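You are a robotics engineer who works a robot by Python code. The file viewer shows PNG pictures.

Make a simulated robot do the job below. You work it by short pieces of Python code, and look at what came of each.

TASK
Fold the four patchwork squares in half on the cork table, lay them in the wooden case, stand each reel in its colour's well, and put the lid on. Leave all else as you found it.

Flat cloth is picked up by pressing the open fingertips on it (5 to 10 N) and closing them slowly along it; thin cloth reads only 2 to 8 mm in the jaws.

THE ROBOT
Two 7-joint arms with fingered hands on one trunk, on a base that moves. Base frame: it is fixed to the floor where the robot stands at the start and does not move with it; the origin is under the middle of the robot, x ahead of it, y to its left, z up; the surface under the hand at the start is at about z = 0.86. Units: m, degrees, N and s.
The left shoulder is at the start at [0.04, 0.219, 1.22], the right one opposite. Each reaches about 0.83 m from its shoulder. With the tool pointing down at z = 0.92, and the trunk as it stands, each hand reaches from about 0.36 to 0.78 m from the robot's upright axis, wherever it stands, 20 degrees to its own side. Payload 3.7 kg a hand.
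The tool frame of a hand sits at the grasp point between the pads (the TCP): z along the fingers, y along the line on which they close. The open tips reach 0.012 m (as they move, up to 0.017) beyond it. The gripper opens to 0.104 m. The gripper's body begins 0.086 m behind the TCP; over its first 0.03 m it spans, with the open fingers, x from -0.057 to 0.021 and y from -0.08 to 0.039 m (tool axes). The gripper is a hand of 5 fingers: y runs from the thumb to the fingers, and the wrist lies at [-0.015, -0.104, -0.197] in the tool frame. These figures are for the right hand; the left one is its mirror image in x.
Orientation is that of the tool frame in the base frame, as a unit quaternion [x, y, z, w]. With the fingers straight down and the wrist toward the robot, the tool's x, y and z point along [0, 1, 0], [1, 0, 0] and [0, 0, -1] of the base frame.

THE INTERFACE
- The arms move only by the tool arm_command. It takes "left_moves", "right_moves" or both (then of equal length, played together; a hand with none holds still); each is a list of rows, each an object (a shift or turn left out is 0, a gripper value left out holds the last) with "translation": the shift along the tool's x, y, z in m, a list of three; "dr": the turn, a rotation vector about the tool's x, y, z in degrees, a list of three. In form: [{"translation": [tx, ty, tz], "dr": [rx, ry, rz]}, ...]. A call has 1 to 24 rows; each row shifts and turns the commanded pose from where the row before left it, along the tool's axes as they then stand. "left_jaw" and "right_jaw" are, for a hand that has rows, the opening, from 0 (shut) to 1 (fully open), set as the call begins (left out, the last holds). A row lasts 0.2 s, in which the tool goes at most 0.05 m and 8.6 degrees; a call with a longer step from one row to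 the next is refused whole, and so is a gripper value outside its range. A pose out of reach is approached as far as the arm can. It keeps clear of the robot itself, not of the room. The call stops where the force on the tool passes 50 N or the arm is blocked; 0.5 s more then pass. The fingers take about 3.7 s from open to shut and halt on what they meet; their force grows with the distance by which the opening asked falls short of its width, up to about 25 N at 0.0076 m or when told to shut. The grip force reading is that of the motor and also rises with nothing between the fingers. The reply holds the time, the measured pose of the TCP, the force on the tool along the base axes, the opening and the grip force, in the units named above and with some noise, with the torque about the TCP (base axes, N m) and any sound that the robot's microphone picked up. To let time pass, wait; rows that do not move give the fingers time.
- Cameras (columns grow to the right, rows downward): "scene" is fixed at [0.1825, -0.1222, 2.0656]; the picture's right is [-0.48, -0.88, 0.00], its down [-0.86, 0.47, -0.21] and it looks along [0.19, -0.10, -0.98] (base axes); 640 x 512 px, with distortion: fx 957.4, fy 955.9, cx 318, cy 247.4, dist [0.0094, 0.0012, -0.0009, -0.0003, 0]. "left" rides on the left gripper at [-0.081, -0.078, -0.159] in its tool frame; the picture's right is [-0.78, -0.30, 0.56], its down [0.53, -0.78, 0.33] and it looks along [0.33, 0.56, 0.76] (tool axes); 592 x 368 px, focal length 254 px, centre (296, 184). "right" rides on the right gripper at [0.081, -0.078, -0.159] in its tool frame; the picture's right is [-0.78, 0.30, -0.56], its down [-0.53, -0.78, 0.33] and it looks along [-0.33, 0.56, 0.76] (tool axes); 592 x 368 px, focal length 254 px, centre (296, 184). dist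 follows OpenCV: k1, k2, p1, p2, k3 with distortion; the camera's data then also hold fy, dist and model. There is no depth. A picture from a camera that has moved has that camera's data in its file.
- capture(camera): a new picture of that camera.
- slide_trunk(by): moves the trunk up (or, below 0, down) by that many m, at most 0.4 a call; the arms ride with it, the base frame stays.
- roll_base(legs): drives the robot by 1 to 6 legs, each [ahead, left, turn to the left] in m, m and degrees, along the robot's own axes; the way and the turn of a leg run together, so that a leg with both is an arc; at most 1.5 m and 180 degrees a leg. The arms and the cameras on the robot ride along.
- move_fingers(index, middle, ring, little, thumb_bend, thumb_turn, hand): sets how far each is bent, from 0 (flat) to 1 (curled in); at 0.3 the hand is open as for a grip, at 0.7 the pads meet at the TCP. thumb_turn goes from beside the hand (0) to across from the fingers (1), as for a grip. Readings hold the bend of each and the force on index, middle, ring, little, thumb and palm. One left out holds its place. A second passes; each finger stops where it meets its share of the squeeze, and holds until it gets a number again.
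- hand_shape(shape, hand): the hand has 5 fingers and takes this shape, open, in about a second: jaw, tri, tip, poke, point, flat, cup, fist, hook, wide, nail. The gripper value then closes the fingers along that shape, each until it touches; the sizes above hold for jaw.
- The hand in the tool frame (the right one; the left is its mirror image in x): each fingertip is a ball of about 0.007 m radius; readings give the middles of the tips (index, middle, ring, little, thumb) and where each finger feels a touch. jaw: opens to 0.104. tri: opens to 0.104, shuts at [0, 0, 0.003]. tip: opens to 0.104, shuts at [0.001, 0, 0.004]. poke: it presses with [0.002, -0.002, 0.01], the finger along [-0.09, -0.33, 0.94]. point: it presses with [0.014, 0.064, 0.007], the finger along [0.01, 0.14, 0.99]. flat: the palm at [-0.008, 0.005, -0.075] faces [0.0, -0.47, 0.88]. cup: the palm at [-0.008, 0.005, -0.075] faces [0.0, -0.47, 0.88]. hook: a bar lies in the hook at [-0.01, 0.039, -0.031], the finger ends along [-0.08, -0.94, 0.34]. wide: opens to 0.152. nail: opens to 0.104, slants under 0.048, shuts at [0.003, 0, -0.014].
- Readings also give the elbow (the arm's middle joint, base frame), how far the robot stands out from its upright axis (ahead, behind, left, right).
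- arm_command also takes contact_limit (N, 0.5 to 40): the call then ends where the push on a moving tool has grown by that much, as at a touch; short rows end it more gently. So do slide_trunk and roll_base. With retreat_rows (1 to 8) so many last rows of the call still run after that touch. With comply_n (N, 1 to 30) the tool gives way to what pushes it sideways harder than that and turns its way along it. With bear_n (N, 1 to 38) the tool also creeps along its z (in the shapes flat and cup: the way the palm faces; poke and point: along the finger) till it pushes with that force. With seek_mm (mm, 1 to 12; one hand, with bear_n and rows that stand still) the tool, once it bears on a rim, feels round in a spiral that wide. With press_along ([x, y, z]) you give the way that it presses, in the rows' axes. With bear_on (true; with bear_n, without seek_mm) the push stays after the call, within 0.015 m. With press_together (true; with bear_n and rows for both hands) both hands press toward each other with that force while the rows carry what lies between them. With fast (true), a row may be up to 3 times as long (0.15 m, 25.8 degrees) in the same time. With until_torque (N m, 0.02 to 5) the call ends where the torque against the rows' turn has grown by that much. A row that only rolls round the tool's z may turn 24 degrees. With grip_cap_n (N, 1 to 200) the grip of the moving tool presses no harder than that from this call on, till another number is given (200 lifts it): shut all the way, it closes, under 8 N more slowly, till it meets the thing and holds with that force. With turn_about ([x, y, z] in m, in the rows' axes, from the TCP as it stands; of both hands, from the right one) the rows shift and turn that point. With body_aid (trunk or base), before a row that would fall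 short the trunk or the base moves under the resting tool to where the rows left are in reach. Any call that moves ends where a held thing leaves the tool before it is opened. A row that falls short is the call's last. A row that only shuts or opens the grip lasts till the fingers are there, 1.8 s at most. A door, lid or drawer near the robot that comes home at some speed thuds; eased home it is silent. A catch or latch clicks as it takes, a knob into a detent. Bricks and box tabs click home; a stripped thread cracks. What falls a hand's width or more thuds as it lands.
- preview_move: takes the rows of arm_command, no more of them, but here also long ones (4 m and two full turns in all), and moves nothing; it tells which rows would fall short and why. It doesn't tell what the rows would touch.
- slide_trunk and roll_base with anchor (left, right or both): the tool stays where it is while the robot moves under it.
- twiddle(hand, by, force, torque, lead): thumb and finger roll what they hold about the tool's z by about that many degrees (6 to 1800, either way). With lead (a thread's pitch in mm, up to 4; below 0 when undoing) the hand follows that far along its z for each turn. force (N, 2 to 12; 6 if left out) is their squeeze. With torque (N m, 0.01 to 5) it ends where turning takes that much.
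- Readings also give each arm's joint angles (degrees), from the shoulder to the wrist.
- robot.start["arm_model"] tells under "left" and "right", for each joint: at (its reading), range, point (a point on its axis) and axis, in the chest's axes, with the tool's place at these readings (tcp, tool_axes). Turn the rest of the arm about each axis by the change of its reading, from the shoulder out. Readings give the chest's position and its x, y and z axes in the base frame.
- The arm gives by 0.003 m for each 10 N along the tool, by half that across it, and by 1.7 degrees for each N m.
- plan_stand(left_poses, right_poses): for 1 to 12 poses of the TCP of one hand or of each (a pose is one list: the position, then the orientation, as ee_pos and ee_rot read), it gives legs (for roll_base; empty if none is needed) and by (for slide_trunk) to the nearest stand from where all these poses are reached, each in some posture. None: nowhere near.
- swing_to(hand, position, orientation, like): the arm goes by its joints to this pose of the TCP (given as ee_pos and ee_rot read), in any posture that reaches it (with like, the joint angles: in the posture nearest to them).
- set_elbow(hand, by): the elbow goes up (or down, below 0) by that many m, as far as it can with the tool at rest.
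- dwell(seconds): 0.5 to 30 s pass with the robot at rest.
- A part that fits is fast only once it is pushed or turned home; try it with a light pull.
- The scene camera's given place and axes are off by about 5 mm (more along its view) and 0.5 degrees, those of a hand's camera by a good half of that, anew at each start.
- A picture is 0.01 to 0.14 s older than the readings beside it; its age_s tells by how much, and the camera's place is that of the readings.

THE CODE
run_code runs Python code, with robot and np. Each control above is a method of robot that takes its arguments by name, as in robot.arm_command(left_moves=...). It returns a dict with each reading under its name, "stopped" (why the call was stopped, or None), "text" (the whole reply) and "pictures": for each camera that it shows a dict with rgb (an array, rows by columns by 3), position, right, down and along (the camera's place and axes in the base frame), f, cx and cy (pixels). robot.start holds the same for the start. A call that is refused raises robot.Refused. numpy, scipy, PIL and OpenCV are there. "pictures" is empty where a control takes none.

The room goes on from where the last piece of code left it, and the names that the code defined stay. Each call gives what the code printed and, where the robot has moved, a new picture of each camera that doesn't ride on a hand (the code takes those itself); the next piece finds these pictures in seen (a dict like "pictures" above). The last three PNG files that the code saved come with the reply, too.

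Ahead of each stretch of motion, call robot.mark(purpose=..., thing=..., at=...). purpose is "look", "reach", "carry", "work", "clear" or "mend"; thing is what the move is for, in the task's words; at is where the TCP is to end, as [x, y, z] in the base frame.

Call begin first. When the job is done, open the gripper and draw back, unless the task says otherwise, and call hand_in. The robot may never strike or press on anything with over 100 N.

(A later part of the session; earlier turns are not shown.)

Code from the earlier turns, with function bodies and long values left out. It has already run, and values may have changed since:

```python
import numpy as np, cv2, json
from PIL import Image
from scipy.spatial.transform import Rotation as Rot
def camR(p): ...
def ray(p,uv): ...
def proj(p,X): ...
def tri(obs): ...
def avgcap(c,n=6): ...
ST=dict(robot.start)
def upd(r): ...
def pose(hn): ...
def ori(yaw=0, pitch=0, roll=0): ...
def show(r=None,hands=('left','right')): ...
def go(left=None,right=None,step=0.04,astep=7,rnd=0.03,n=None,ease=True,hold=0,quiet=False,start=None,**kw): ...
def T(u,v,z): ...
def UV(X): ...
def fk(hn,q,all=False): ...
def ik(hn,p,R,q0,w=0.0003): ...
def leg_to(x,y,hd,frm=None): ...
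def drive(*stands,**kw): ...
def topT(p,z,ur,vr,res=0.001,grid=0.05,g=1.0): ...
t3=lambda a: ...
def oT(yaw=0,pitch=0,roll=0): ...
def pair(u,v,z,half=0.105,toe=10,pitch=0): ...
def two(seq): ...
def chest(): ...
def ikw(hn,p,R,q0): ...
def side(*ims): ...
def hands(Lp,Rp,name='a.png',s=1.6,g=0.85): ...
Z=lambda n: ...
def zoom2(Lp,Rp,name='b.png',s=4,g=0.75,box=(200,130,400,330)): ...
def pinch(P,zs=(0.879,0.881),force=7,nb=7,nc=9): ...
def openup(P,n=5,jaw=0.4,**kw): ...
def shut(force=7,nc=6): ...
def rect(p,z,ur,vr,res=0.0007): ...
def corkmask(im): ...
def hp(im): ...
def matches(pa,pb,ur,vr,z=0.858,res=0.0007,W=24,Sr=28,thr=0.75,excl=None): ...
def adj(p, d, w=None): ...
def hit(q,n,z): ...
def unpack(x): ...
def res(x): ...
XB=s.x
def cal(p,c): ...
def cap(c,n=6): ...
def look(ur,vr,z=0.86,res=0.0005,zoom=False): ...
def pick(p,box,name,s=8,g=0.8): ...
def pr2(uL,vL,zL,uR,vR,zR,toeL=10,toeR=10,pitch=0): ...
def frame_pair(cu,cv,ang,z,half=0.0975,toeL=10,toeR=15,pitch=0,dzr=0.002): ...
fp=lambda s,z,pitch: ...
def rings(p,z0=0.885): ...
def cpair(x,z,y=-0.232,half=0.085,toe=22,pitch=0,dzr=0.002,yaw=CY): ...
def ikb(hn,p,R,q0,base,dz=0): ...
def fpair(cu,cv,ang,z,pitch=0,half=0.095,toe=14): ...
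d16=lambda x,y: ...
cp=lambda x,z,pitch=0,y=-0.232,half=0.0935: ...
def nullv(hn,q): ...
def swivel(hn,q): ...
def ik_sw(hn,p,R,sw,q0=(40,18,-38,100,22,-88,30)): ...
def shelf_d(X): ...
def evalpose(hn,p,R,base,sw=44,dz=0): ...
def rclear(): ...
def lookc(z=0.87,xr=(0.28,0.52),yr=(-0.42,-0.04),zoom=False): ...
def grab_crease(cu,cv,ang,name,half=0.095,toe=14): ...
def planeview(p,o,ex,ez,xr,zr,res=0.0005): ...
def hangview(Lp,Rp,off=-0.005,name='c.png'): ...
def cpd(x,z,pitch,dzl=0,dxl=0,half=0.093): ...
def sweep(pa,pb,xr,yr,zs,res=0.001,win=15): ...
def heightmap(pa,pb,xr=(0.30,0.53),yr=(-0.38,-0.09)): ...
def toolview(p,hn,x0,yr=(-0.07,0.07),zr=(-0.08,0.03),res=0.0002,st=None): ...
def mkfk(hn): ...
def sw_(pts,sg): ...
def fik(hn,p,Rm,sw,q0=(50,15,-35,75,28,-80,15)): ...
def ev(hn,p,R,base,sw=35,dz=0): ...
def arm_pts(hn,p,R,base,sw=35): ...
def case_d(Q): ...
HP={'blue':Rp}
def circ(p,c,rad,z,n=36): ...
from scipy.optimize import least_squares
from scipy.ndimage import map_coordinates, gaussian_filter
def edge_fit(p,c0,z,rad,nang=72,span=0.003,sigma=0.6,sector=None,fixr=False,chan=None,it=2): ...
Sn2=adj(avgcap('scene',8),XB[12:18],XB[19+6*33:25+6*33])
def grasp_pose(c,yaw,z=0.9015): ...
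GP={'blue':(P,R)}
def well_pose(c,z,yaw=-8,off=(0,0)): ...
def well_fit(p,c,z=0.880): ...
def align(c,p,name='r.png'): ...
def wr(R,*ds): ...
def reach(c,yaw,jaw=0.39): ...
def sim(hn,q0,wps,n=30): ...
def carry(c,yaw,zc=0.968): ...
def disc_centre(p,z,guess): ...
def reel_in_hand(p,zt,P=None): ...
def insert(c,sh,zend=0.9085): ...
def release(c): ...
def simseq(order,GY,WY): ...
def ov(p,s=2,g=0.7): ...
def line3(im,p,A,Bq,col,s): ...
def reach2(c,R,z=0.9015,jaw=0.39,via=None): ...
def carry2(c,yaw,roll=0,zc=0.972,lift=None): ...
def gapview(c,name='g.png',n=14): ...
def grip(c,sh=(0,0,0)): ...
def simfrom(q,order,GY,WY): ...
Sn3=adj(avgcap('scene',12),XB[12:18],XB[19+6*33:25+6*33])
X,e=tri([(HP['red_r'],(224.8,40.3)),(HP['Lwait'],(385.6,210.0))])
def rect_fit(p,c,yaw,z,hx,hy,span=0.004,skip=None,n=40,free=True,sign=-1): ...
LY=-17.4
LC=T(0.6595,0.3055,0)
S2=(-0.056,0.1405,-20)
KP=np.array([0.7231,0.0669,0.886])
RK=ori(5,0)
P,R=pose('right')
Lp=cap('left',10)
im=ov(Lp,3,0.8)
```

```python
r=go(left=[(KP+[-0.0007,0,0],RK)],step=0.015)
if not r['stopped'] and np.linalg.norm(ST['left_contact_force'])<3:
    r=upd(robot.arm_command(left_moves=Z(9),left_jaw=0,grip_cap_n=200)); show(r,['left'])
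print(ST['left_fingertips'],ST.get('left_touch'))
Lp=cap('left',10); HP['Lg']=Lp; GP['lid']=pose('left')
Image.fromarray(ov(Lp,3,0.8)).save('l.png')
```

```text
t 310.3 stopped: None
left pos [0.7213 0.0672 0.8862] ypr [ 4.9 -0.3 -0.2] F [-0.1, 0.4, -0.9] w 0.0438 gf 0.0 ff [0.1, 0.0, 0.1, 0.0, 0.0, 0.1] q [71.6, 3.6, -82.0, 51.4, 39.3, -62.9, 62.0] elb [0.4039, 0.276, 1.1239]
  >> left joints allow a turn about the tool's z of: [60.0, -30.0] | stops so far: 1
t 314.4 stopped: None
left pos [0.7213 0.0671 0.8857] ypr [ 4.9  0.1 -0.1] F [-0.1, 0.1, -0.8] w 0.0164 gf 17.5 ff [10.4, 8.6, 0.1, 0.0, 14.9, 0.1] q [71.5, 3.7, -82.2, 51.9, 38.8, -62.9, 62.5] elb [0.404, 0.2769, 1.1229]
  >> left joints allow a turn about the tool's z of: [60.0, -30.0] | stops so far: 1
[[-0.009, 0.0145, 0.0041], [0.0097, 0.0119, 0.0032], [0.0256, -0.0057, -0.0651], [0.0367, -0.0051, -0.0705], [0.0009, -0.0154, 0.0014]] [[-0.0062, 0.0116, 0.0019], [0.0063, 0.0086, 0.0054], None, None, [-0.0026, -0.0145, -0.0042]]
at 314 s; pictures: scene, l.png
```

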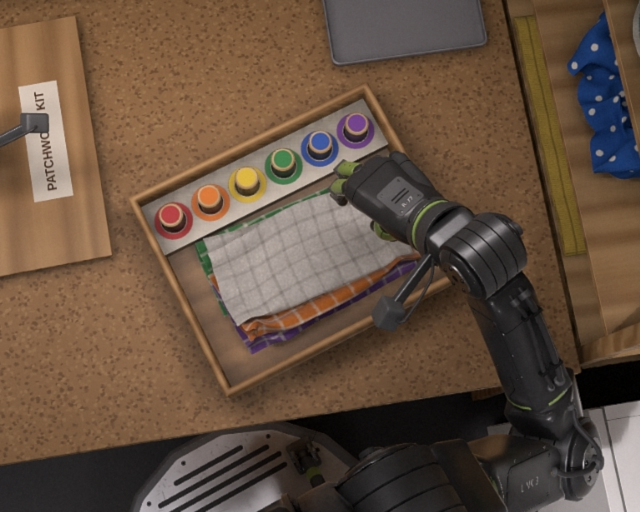

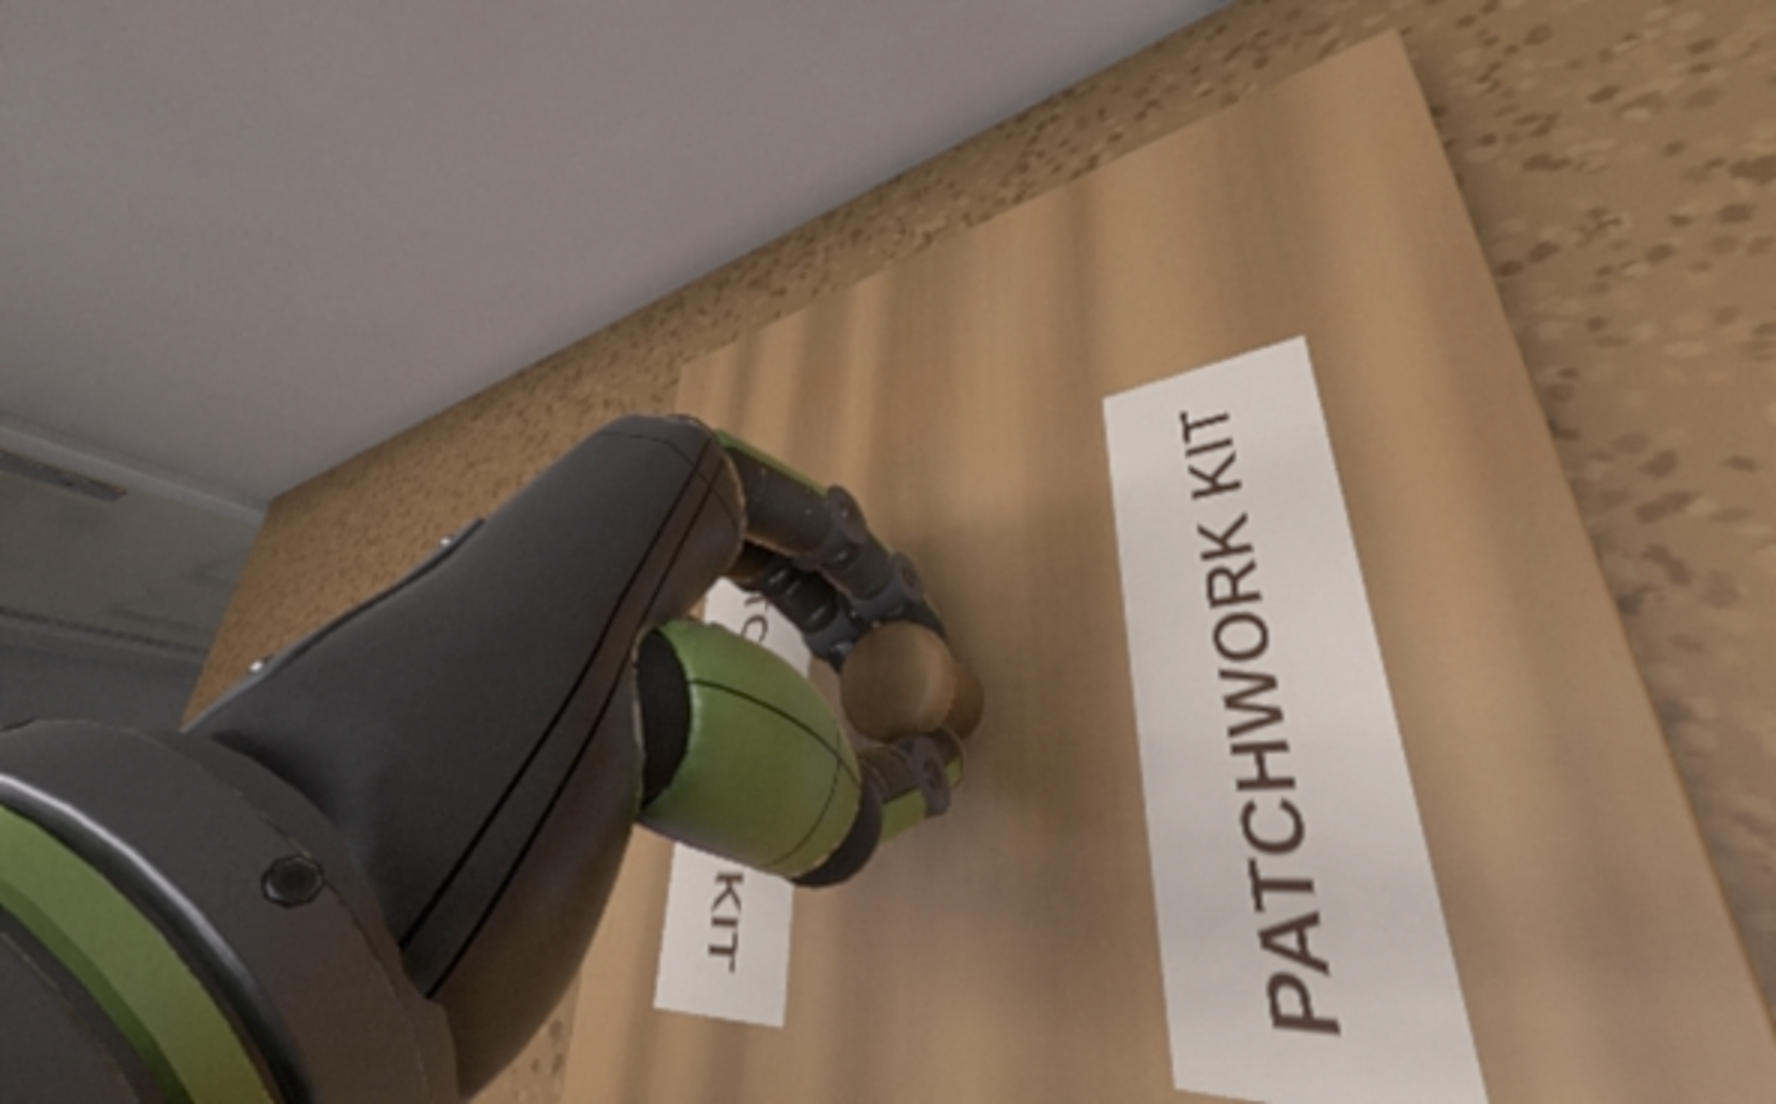

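```python
def lid_fit(p,c,Rl,span=0.004,its=4,free=(0,1,2,3,4,5),name=None,minlum=60):
    """6-DoF pose of the lid's top face from the edges of its two labels; lid x = long axis"""
    img=np.asarray(p['rgb']).astype(float); lum=img[...,2]
    c=np.array(c,float); free=list(free)
    for it in range(its):
        sp=span if it<its-1 else 0.002
        s=np.linspace(-sp,sp,41); obs=[]
        for lab in(-0.075,0.075):
            for ax,sg in((0,1),(0,-1),(1,1),(1,-1)):
                h=(0.08,0.025)
                for t in np.linspace(-0.88,0.88,14 if ax==0 else 40):
                    q=np.zeros(3); q[ax]=sg*h[ax]; q[1-ax]=t*h[1-ax]; q[1]+=lab; nn=np.zeros(3); nn[ax]=sg
                    uv=proj(p,c+Rl.apply(q+np.outer(s,nn)))
                    if uv.min()<2 or uv[:,0].max()>img.shape[1]-3 or uv[:,1].max()>img.shape[0]-3: continue
                    v=gaussian_filter(map_coordinates(lum,[uv[:,1],uv[:,0]],order=1),1.5); g=-np.gradient(v); k=int(np.argmax(g[3:-3]))+3
                    hi,lo=v[:k].max(),v[k:].min()
                    if hi-lo>35 and hi>1.45*lo and lo>0.28*hi and hi>minlum:
                        m=(hi+lo)/2; j=np.where((v[:-1]>=m)&(v[1:]<m))[0]
                        if len(j)==0: continue
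                        j=j[np.argmin(abs(j-k))]; fr=(v[j]-m)/(v[j]-v[j+1]); u=uv[j]+fr*(uv[j+1]-uv[j])
                        obs.append((*ray(p,u)[1],ax,q[ax],*u))
        obs=np.array(obs); o0=np.array(p['position']); ax=obs[:,3].astype(int)
        def f(y):
            x=np.zeros(6); x[free]=y
            Rn=Rot.from_rotvec(np.radians(x[3:]))*Rl; cn=c+x[:3]/1000
            d=Rn.inv().apply(obs[:,:3]); o=Rn.inv().apply(o0-cn); Q=o+d*(-o[2]/d[:,2:3])
            return (Q[np.arange(len(Q)),ax]-obs[:,4])*1000
        o=least_squares(f,np.zeros(len(free)),loss='cauchy',f_scale=0.3); x=np.zeros(6); x[free]=o.x
        Rl=Rot.from_rotvec(np.radians(x[3:]))*Rl; c=c+x[:3]/1000
    res=f(o.x); e=Rl.as_euler('ZYX',degrees=True); nz=Rl.apply([0,0,1])
    print('lid c',np.round(c,4),'heading',round(e[0],2),'normal lean deg (x,y)',np.round(np.degrees(nz[:2]),2),'n',len(res),'inl',np.mean(abs(res)<0.4).round(2),'rms',np.sqrt(np.median(res**2)).round(2))
    return c,Rl
c0,R0=lid_fit(HP['Lg'],[0.7225,0.0669,0.869],Rot.from_euler('z',-17.2,degrees=True))
lid_fit(HP['Lhov'],[0.7231,0.0669,0.869],Rot.from_euler('z',-17.2,degrees=True))
lid_fit(HP['Lwait'],[0.7231,0.0669,0.869],Rot.from_euler('z',-17.2,degrees=True))
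Pg,Rg=GP['lid']; LID_T=(Rg.inv().apply(c0-Pg),Rg.inv()*R0); print(LID_T[0])
Sg=adj(avgcap('scene',8),XB[12:18],XB[19+6*33:25+6*33]); lid_fit(Sg,[0.7245,0.0669,0.870],Rot.from_euler('z',-17.3,degrees=True),free=(0,1,5))
robot.mark(purpose='carry',thing='lid',at=[0.425,-0.2325,0.935])
P,R=pose('left')
r=go(left=[(P+[0,0,0.085],R)],step=0.02,hold=2); print(ST['left_fingertips'],ST.get('left_mean force'),ST['left_ft_torque'])
def lid_now(n=8):
    P,R=pose('left'); Lp=cap('left',n); c,Rl=lid_fit(Lp,P+R.apply(LID_T[0]),R*LID_T[1],span=0.007,its=5); return Lp,c,Rl
Lp,c,Rl=lid_now(); Image.fromarray(ov(Lp,2,0.8)).save('l.png')
```

```text
lid c [0.7231 0.0656 0.8685] heading -17.34 normal lean deg (x,y) [-0.07 -0.2 ] n 132 inl 0.96 rms 0.09
lid c [0.7228 0.0664 0.8685] heading -17.2 normal lean deg (x,y) [-0.03 -0.16] n 149 inl 0.97 rms 0.1
lid c [0.7235 0.067  0.8682] heading -17.21 normal lean deg (x,y) [-0.39 -0.15] n 207 inl 1.0 rms 0.12
[-0.0016  0.0017  0.0172]
lid c [0.7256 0.0659 0.87  ] heading -17.49 normal lean deg (x,y) [0. 0.] n 100 inl 0.98 rms 0.17
t 316.6 stopped: None
left pos [0.7218 0.0671 0.9714] ypr [ 4.9 -0.1 -0.2] F [-0.2, 0.3, -5.4] w 0.0138 gf 24.9 ff [16.5, 12.5, 0.0, 0.0, 21.6, 0.0] q [78.9, 6.0, -79.2, 58.3, 44.1, -71.9, 60.3] elb [0.4139, 0.2899, 1.1641]
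  >> left joints allow a turn about the tool's z of: [70.0, -40.0] | stops so far: 1
[[-0.0087, 0.0151, 0.0042], [0.0084, 0.0086, 0.003], [0.0251, -0.0038, -0.0653], [0.0367, -0.0051, -0.0705], [-0.0022, -0.0139, 0.0017]] [-0.15, 0.15, -5.37] [0.0, -0.06, 0.0]
lid c [0.7227 0.0628 0.9553] heading -15.93 normal lean deg (x,y) [4.61 1.81] n 134 inl 0.99 rms 0.1
at 317 s; pictures: scene, l.png
```

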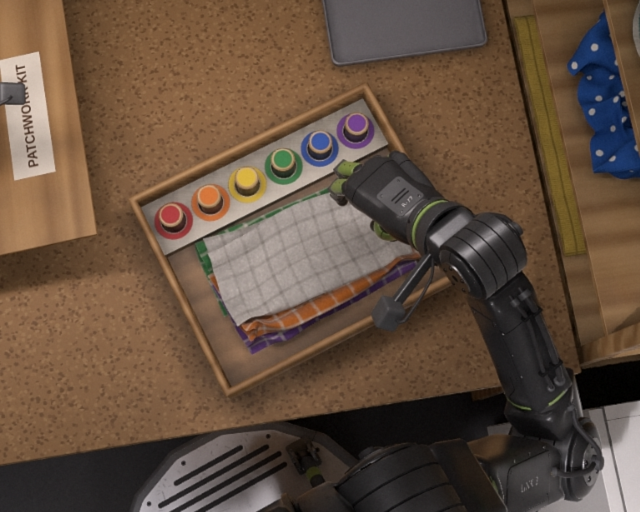

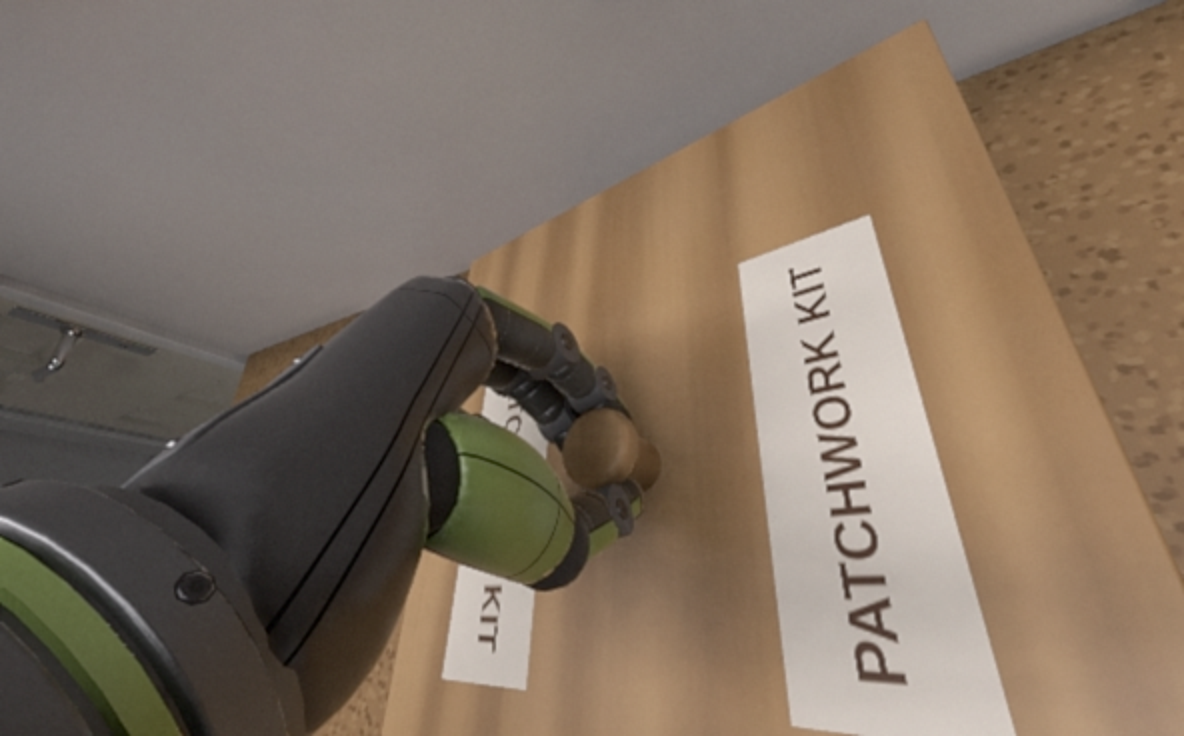

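```python
P,R=pose('left'); LID_T=(R.inv().apply(c-P),R.inv()*Rl); print(np.round(LID_T[0],4))
r=drive((-0.04,0.11,-20)); rclear(); print(ST['left_fingertips'])
Lp,c,Rl=lid_now(); P,R=pose('left'); T2=(R.inv().apply(c-P),R.inv()*Rl); print('in hand',np.round(T2[0],4),'turned in hand',np.round(np.degrees((LID_T[1].inv()*T2[1]).as_rotvec()),2))
Rp=cap('right'); Image.fromarray(ov(Rp,2,0.8)).save('r.png')
```

```text
[-0.0043  0.0006  0.0161]
legs [[ -0.108   0.038 -20.1  ]] base [-0.0403, 0.1108, -20.0] uv [-0.0751  0.0909  0.    ]
t 318.7 stopped: None
left pos [ 0.5838 -0.1064  0.9711] ypr [-15.4  -0.1  -0.1] F [0.0, 0.2, -5.5] w 0.014 gf 25.1 ff [16.9, 10.0, 0.0, 0.0, 20.5, 0.0] q [78.9, 6.0, -79.2, 58.2, 44.1, -71.9, 60.3] elb [0.373, 0.2089, 1.1641]
right pos [ 0.1538 -0.3386  0.9996] ypr [-5.2 10.1 -0.2] F [-0.2, 0.0, -0.1] w 0.0313 gf 0.0 ff [0.1, 0.1, 0.0, 0.0, 0.0, 0.0] q [-14.0, 35.1, 41.2, 139.0, 62.6, -89.3, -6.0] elb [-0.187, -0.2719, 0.9741]
  >> stops so far: 1
shelf clearance (axis) 0.13 swivel 36 elbow uv [-0.084  -0.3182  0.974 ]
[[-0.0087, 0.0151, 0.0042], [0.0092, 0.008, 0.0021], [0.0251, -0.0038, -0.0653], [0.0367, -0.0051, -0.0705], [-0.0013, -0.0143, 0.0022]]
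lid c [ 0.5833 -0.1105  0.9552] heading -36.57 normal lean deg (x,y) [5.47 0.64] n 134 inl 0.97 rms 0.09
in hand [-0.004   0.0006  0.0159] turned in hand [-0.89  0.07 -0.33]
at 319 s; pictures: scene, r.png
```

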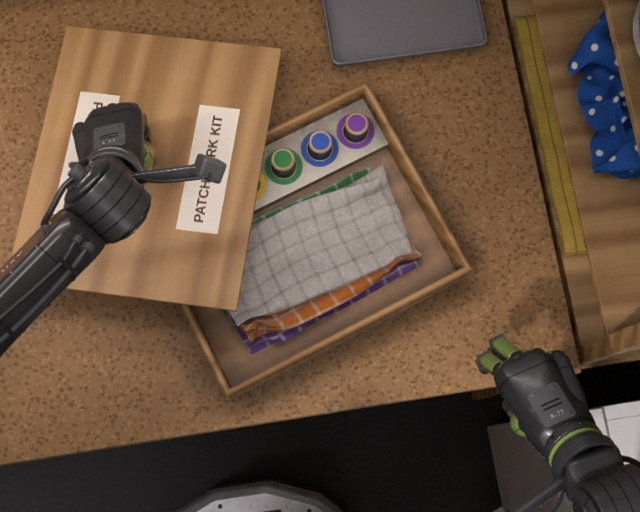

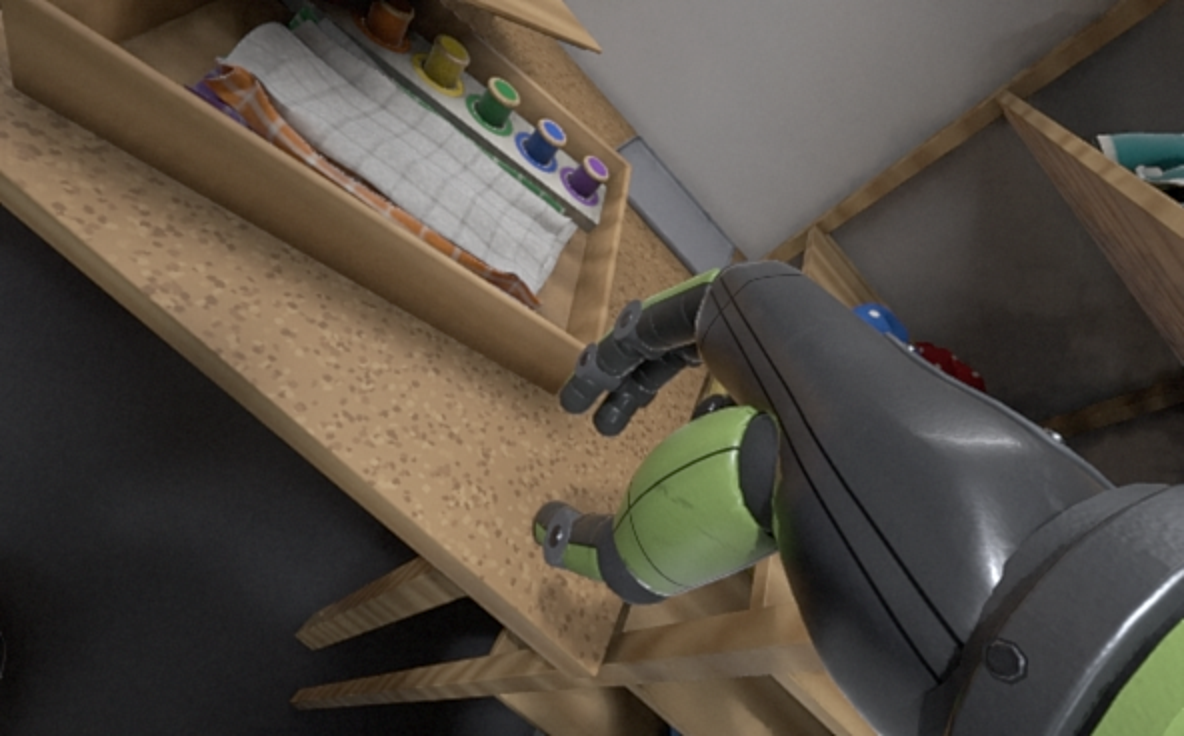

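```python
def scap(n=10): return adj(avgcap('scene',n),XB[12:18],XB[19+6*33:25+6*33])
S4=scap(12); R4=cap('right',12); HP['R4']=R4
lid_fit(S4,c,Rl,free=(0,1,5))
# profiles across the four walls, in the case's frame, on the plane z=0.915
def prof(p,cc,yaw,z,ax,sg,h,tr,span=(-0.014,0.010),step=0.0005):
    Rz=Rot.from_euler('z',yaw,degrees=True); img=np.asarray(p['rgb']).astype(float); s=np.arange(span[0],span[1],step); out=[]
    for t in np.linspace(tr[0],tr[1],40):
        q=np.zeros((len(s),3)); q[:,ax]=sg*(h+s); q[:,1-ax]=t
        X=Rz.apply(q)+[cc[0],cc[1],z]; uv=proj(p,X); out.append(map_coordinates(img[...,0],[uv[:,1],uv[:,0]],order=3))
    return s,np.mean(out,0)
CC=np.array([0.425,-0.2325]); CY=-1.0
print('s    ',' '.join(f'{x*1000:4.0f}' for x in np.arange(-0.014,0.010,0.001)))
for nm,p,ax,sg,h,tr in (('far L',Sn2,0,1,0.137,(0.05,0.15)),('far R',S4,0,1,0.137,(-0.15,-0.08)),('nearL',S4,0,-1,0.137,(0.05,0.15)),('nearR',S4,0,-1,0.137,(-0.15,-0.05)),('leftF',Sn2,1,1,0.167,(0.03,0.12)),('leftN',Sn2,1,1,0.167,(-0.12,-0.03)),('rghtF',S4,1,-1,0.167,(0.03,0.12)),('rghtN',S4,1,-1,0.167,(-0.12,-0.03))):
    s,v=prof(p,CC,CY,0.915,ax,sg,h,tr,step=0.001); print(nm,' '.join(f'{x:4.0f}' for x in v))
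def draw_rect(im,p,cc,R,hx,hy,col,s,off=(0,0)):
    cs=[np.array(cc)+R.apply([a*hx,b*hy,0]) for a,b in((1,1),(1,-1),(-1,-1),(-1,1),(1,1))]
    for A,Bq in zip(cs[:-1],cs[1:]):
        X=A+np.linspace(0,1,20)[:,None]*(Bq-A); uv=proj(p,X)-off; cv2.polylines(im,[np.round((uv+0.5)*s-0.5).astype(np.int32)],False,col,1)
box=(0,0,330,210); im=pick(R4,box,None,5)
for z,hx,hy in((0.915,0.137,0.167),(0.858,0.137,0.167)): draw_rect(im,R4,[*CC,z],Rot.from_euler('z',CY,degrees=True),hx,hy,(0,255,255),5,box[:2])
Image.fromarray(im).save('r.png')
box=(110,70,490,410); im=pick(Sn2,box,None,4)
draw_rect(im,Sn2,[*CC,0.915],Rot.from_euler('z',CY,degrees=True),0.137,0.167,(0,255,255),4,box[:2]); Image.fromarray(im).save('s.png')
```

```text
lid c [ 0.5852 -0.1109  0.9552] heading -36.69 normal lean deg (x,y) [5.47 0.63] n 154 inl 0.67 rms 0.28
s      -14  -13  -12  -11  -10   -9   -8   -7   -6   -5   -4   -3   -2   -1   -0    1    2    3    4    5    6    7    8    9
far L   78   79   83   87   92   99  106  113  121  134  151  167  179  180  170  157  142  134  132  132  132  133  134  136
far R   72   76   82   88   96  106  114  117  120  128  141  153  158  153  143  129  115  108  107  108  109  110  112  112
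nearL  100   97   96   96   98  104  118  133  141  141  133  121  105   90   83   81   85   88   82   76   76   76   77   78
nearR  102   99   97   97   99  116  140  157  167  167  160  149  132  115  100   89   88   91   86   77   75   77   77   78
leftF  121  120  118  115  114  112  111  119  134  149  162  167  160  146  128  110   99   97   97   98   99  101  104  106
leftN  103  102  102   98   84   77   91  109  125  141  154  157  150  138  122  103   92   91   92   92   93   94   95   96
rghtF   95   83   84   90   98  108  118  128  141  154  164  164  154  139  117   94   84   83   84   85   87   89   92   95
rghtN   95   98  100  102  107  112  116  121  130  141  151  151  141  126  105   87   80   79   79   79   81   84   86   87
at 319 s; pictures: r.png, s.png
```

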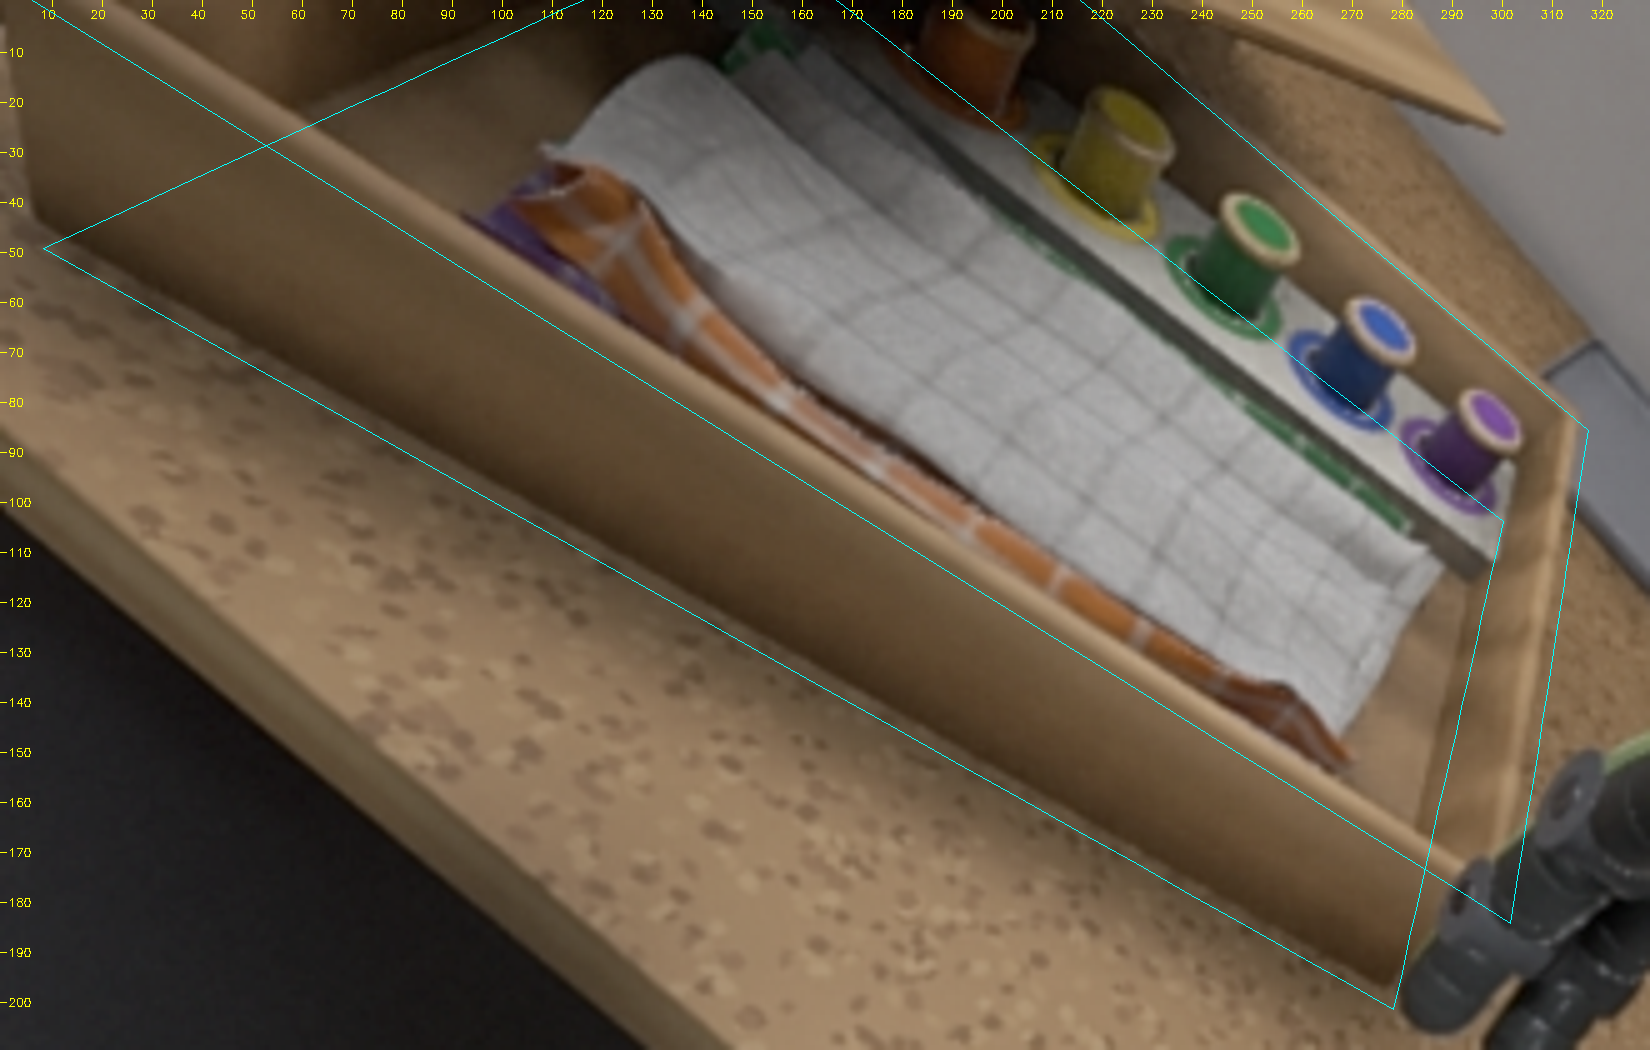

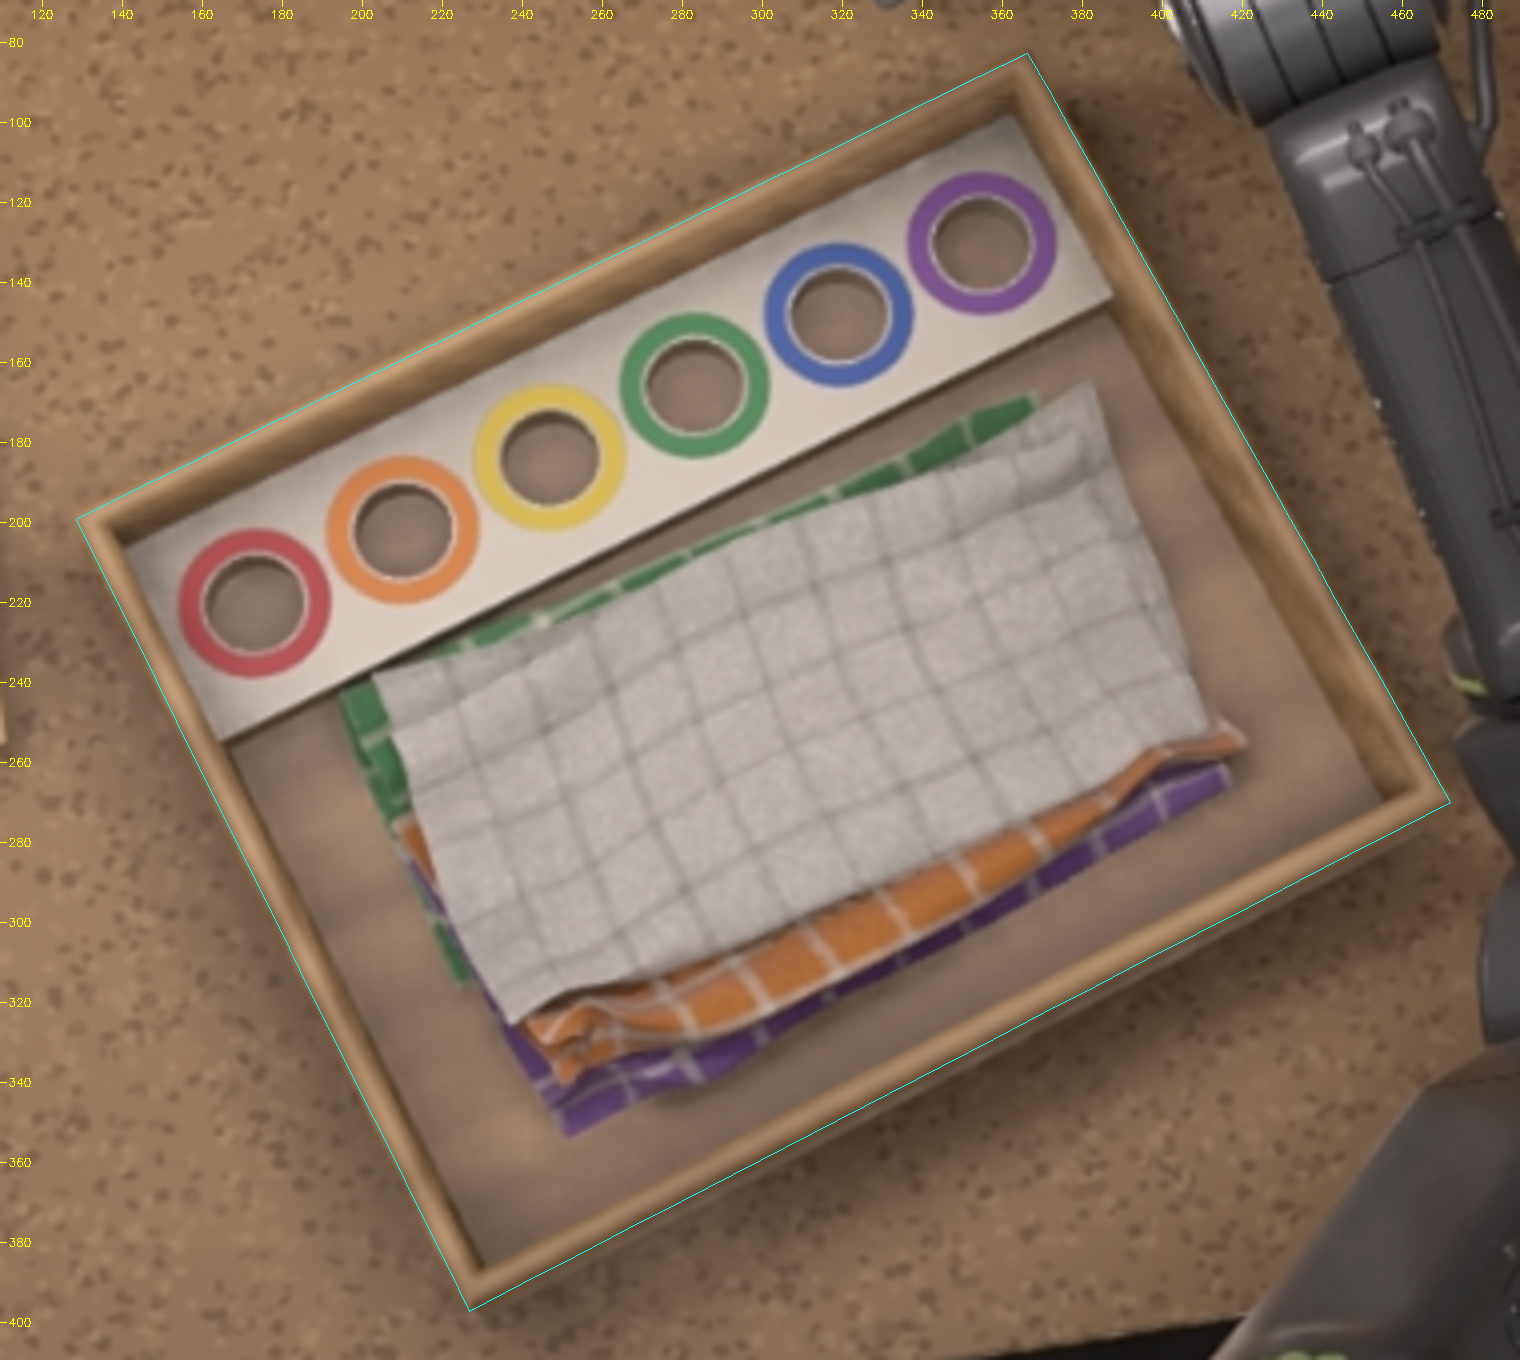

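```python
LID_T=T2
def tcp_for(cl,Rl,Tt=None):
    Tt=LID_T if Tt is None else Tt
    Rt=Rl*Tt[1].inv(); return np.array(cl)-Rt.apply(Tt[0]),Rt
Rz=lambda a:Rot.from_euler('z',a,degrees=True)
w1=tcp_for([0.53,-0.153,0.958],Rz(-55)); w2=tcp_for([0.424,-0.2325,0.952],Rz(-90.9)); w3=tcp_for([0.424,-0.2325,0.938],Rz(-90.9))
o=sim('left',ST['left_joint angles'],[w1,w2,w3],5); print(np.round(o[-1,4:]),np.round(o[:,4:].min(0)),np.round(o[:,4:].max(0)))
robot.mark(purpose='carry',thing='lid',at=[float(w3[0][0]),float(w3[0][1]),0.934])
r=go(left=[w1,w2,w3],step=0.02,astep=4.5,rnd=0.012,hold=2); print(ST['left_fingertips'],ST.get('left_mean force'))
Lp,c,Rl=lid_now(10); P,R=pose('left'); T2=(R.inv().apply(c-P),R.inv()*Rl); print('in hand',np.round(T2[0],4),'turned in hand',np.round(np.degrees((LID_T[1].inv()*T2[1]).as_rotvec()),2))
S5=scap(12); cs,Rs=lid_fit(S5,c+[0.002,0,0.0015],Rl,free=(0,1,5))
box=(100,50,500,410); im=pick(S5,box,None,4)
draw_rect(im,S5,cs,Rs,0.167,0.137,(0,255,255),4,box[:2]); draw_rect(im,S5,[0.426,-0.2327,0.915],Rz(-91),0.167,0.137,(255,0,255),4,box[:2]); Image.fromarray(im).save('s.png')
R5=cap('right',10); pick(R5,(0,0,340,215),'r.png',5)
```

```text
[ 75.  -0. -83.  67.  57. -51.  22.] [ 75.  -0. -83.  61.  42. -71.  22.] [ 79.   7. -80.  71.  58. -51.  59.]
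t 322.0 stopped: None
left pos [ 0.426  -0.2291  0.9535] ypr [-70.    4.9   2. ] F [-0.3, 0.3, -5.2] w 0.0137 gf 24.7 ff [17.3, 13.1, 0.1, 0.0, 19.6, 0.0] q [74.7, 0.4, -82.1, 68.6, 56.4, -52.2, 22.1] elb [0.3572, 0.182, 1.1419]
  >> left joints allow a turn about the tool's z of: [50.0, -80.0] | stops so far: 1
[[-0.0064, 0.0162, 0.0044], [0.0086, 0.0085, 0.0028], [0.0251, -0.0038, -0.0653], [0.0367, -0.0051, -0.0705], [0.0011, -0.014, 0.0021]] [-0.08, 0.15, -5.36]
lid c [ 0.424  -0.2311  0.9378] heading -93.28 normal lean deg (x,y) [0.69 0.4 ] n 129 inl 0.98 rms 0.07
in hand [-0.0031 -0.0002  0.0156] turned in hand [-0.68 -0.59 -2.28]
lid c [ 0.4244 -0.2318  0.9393] heading -93.23 normal lean deg (x,y) [0.69 0.4 ] n 169 inl 0.8 rms 0.2
at 322 s; pictures: scene, s.png, r.png
```

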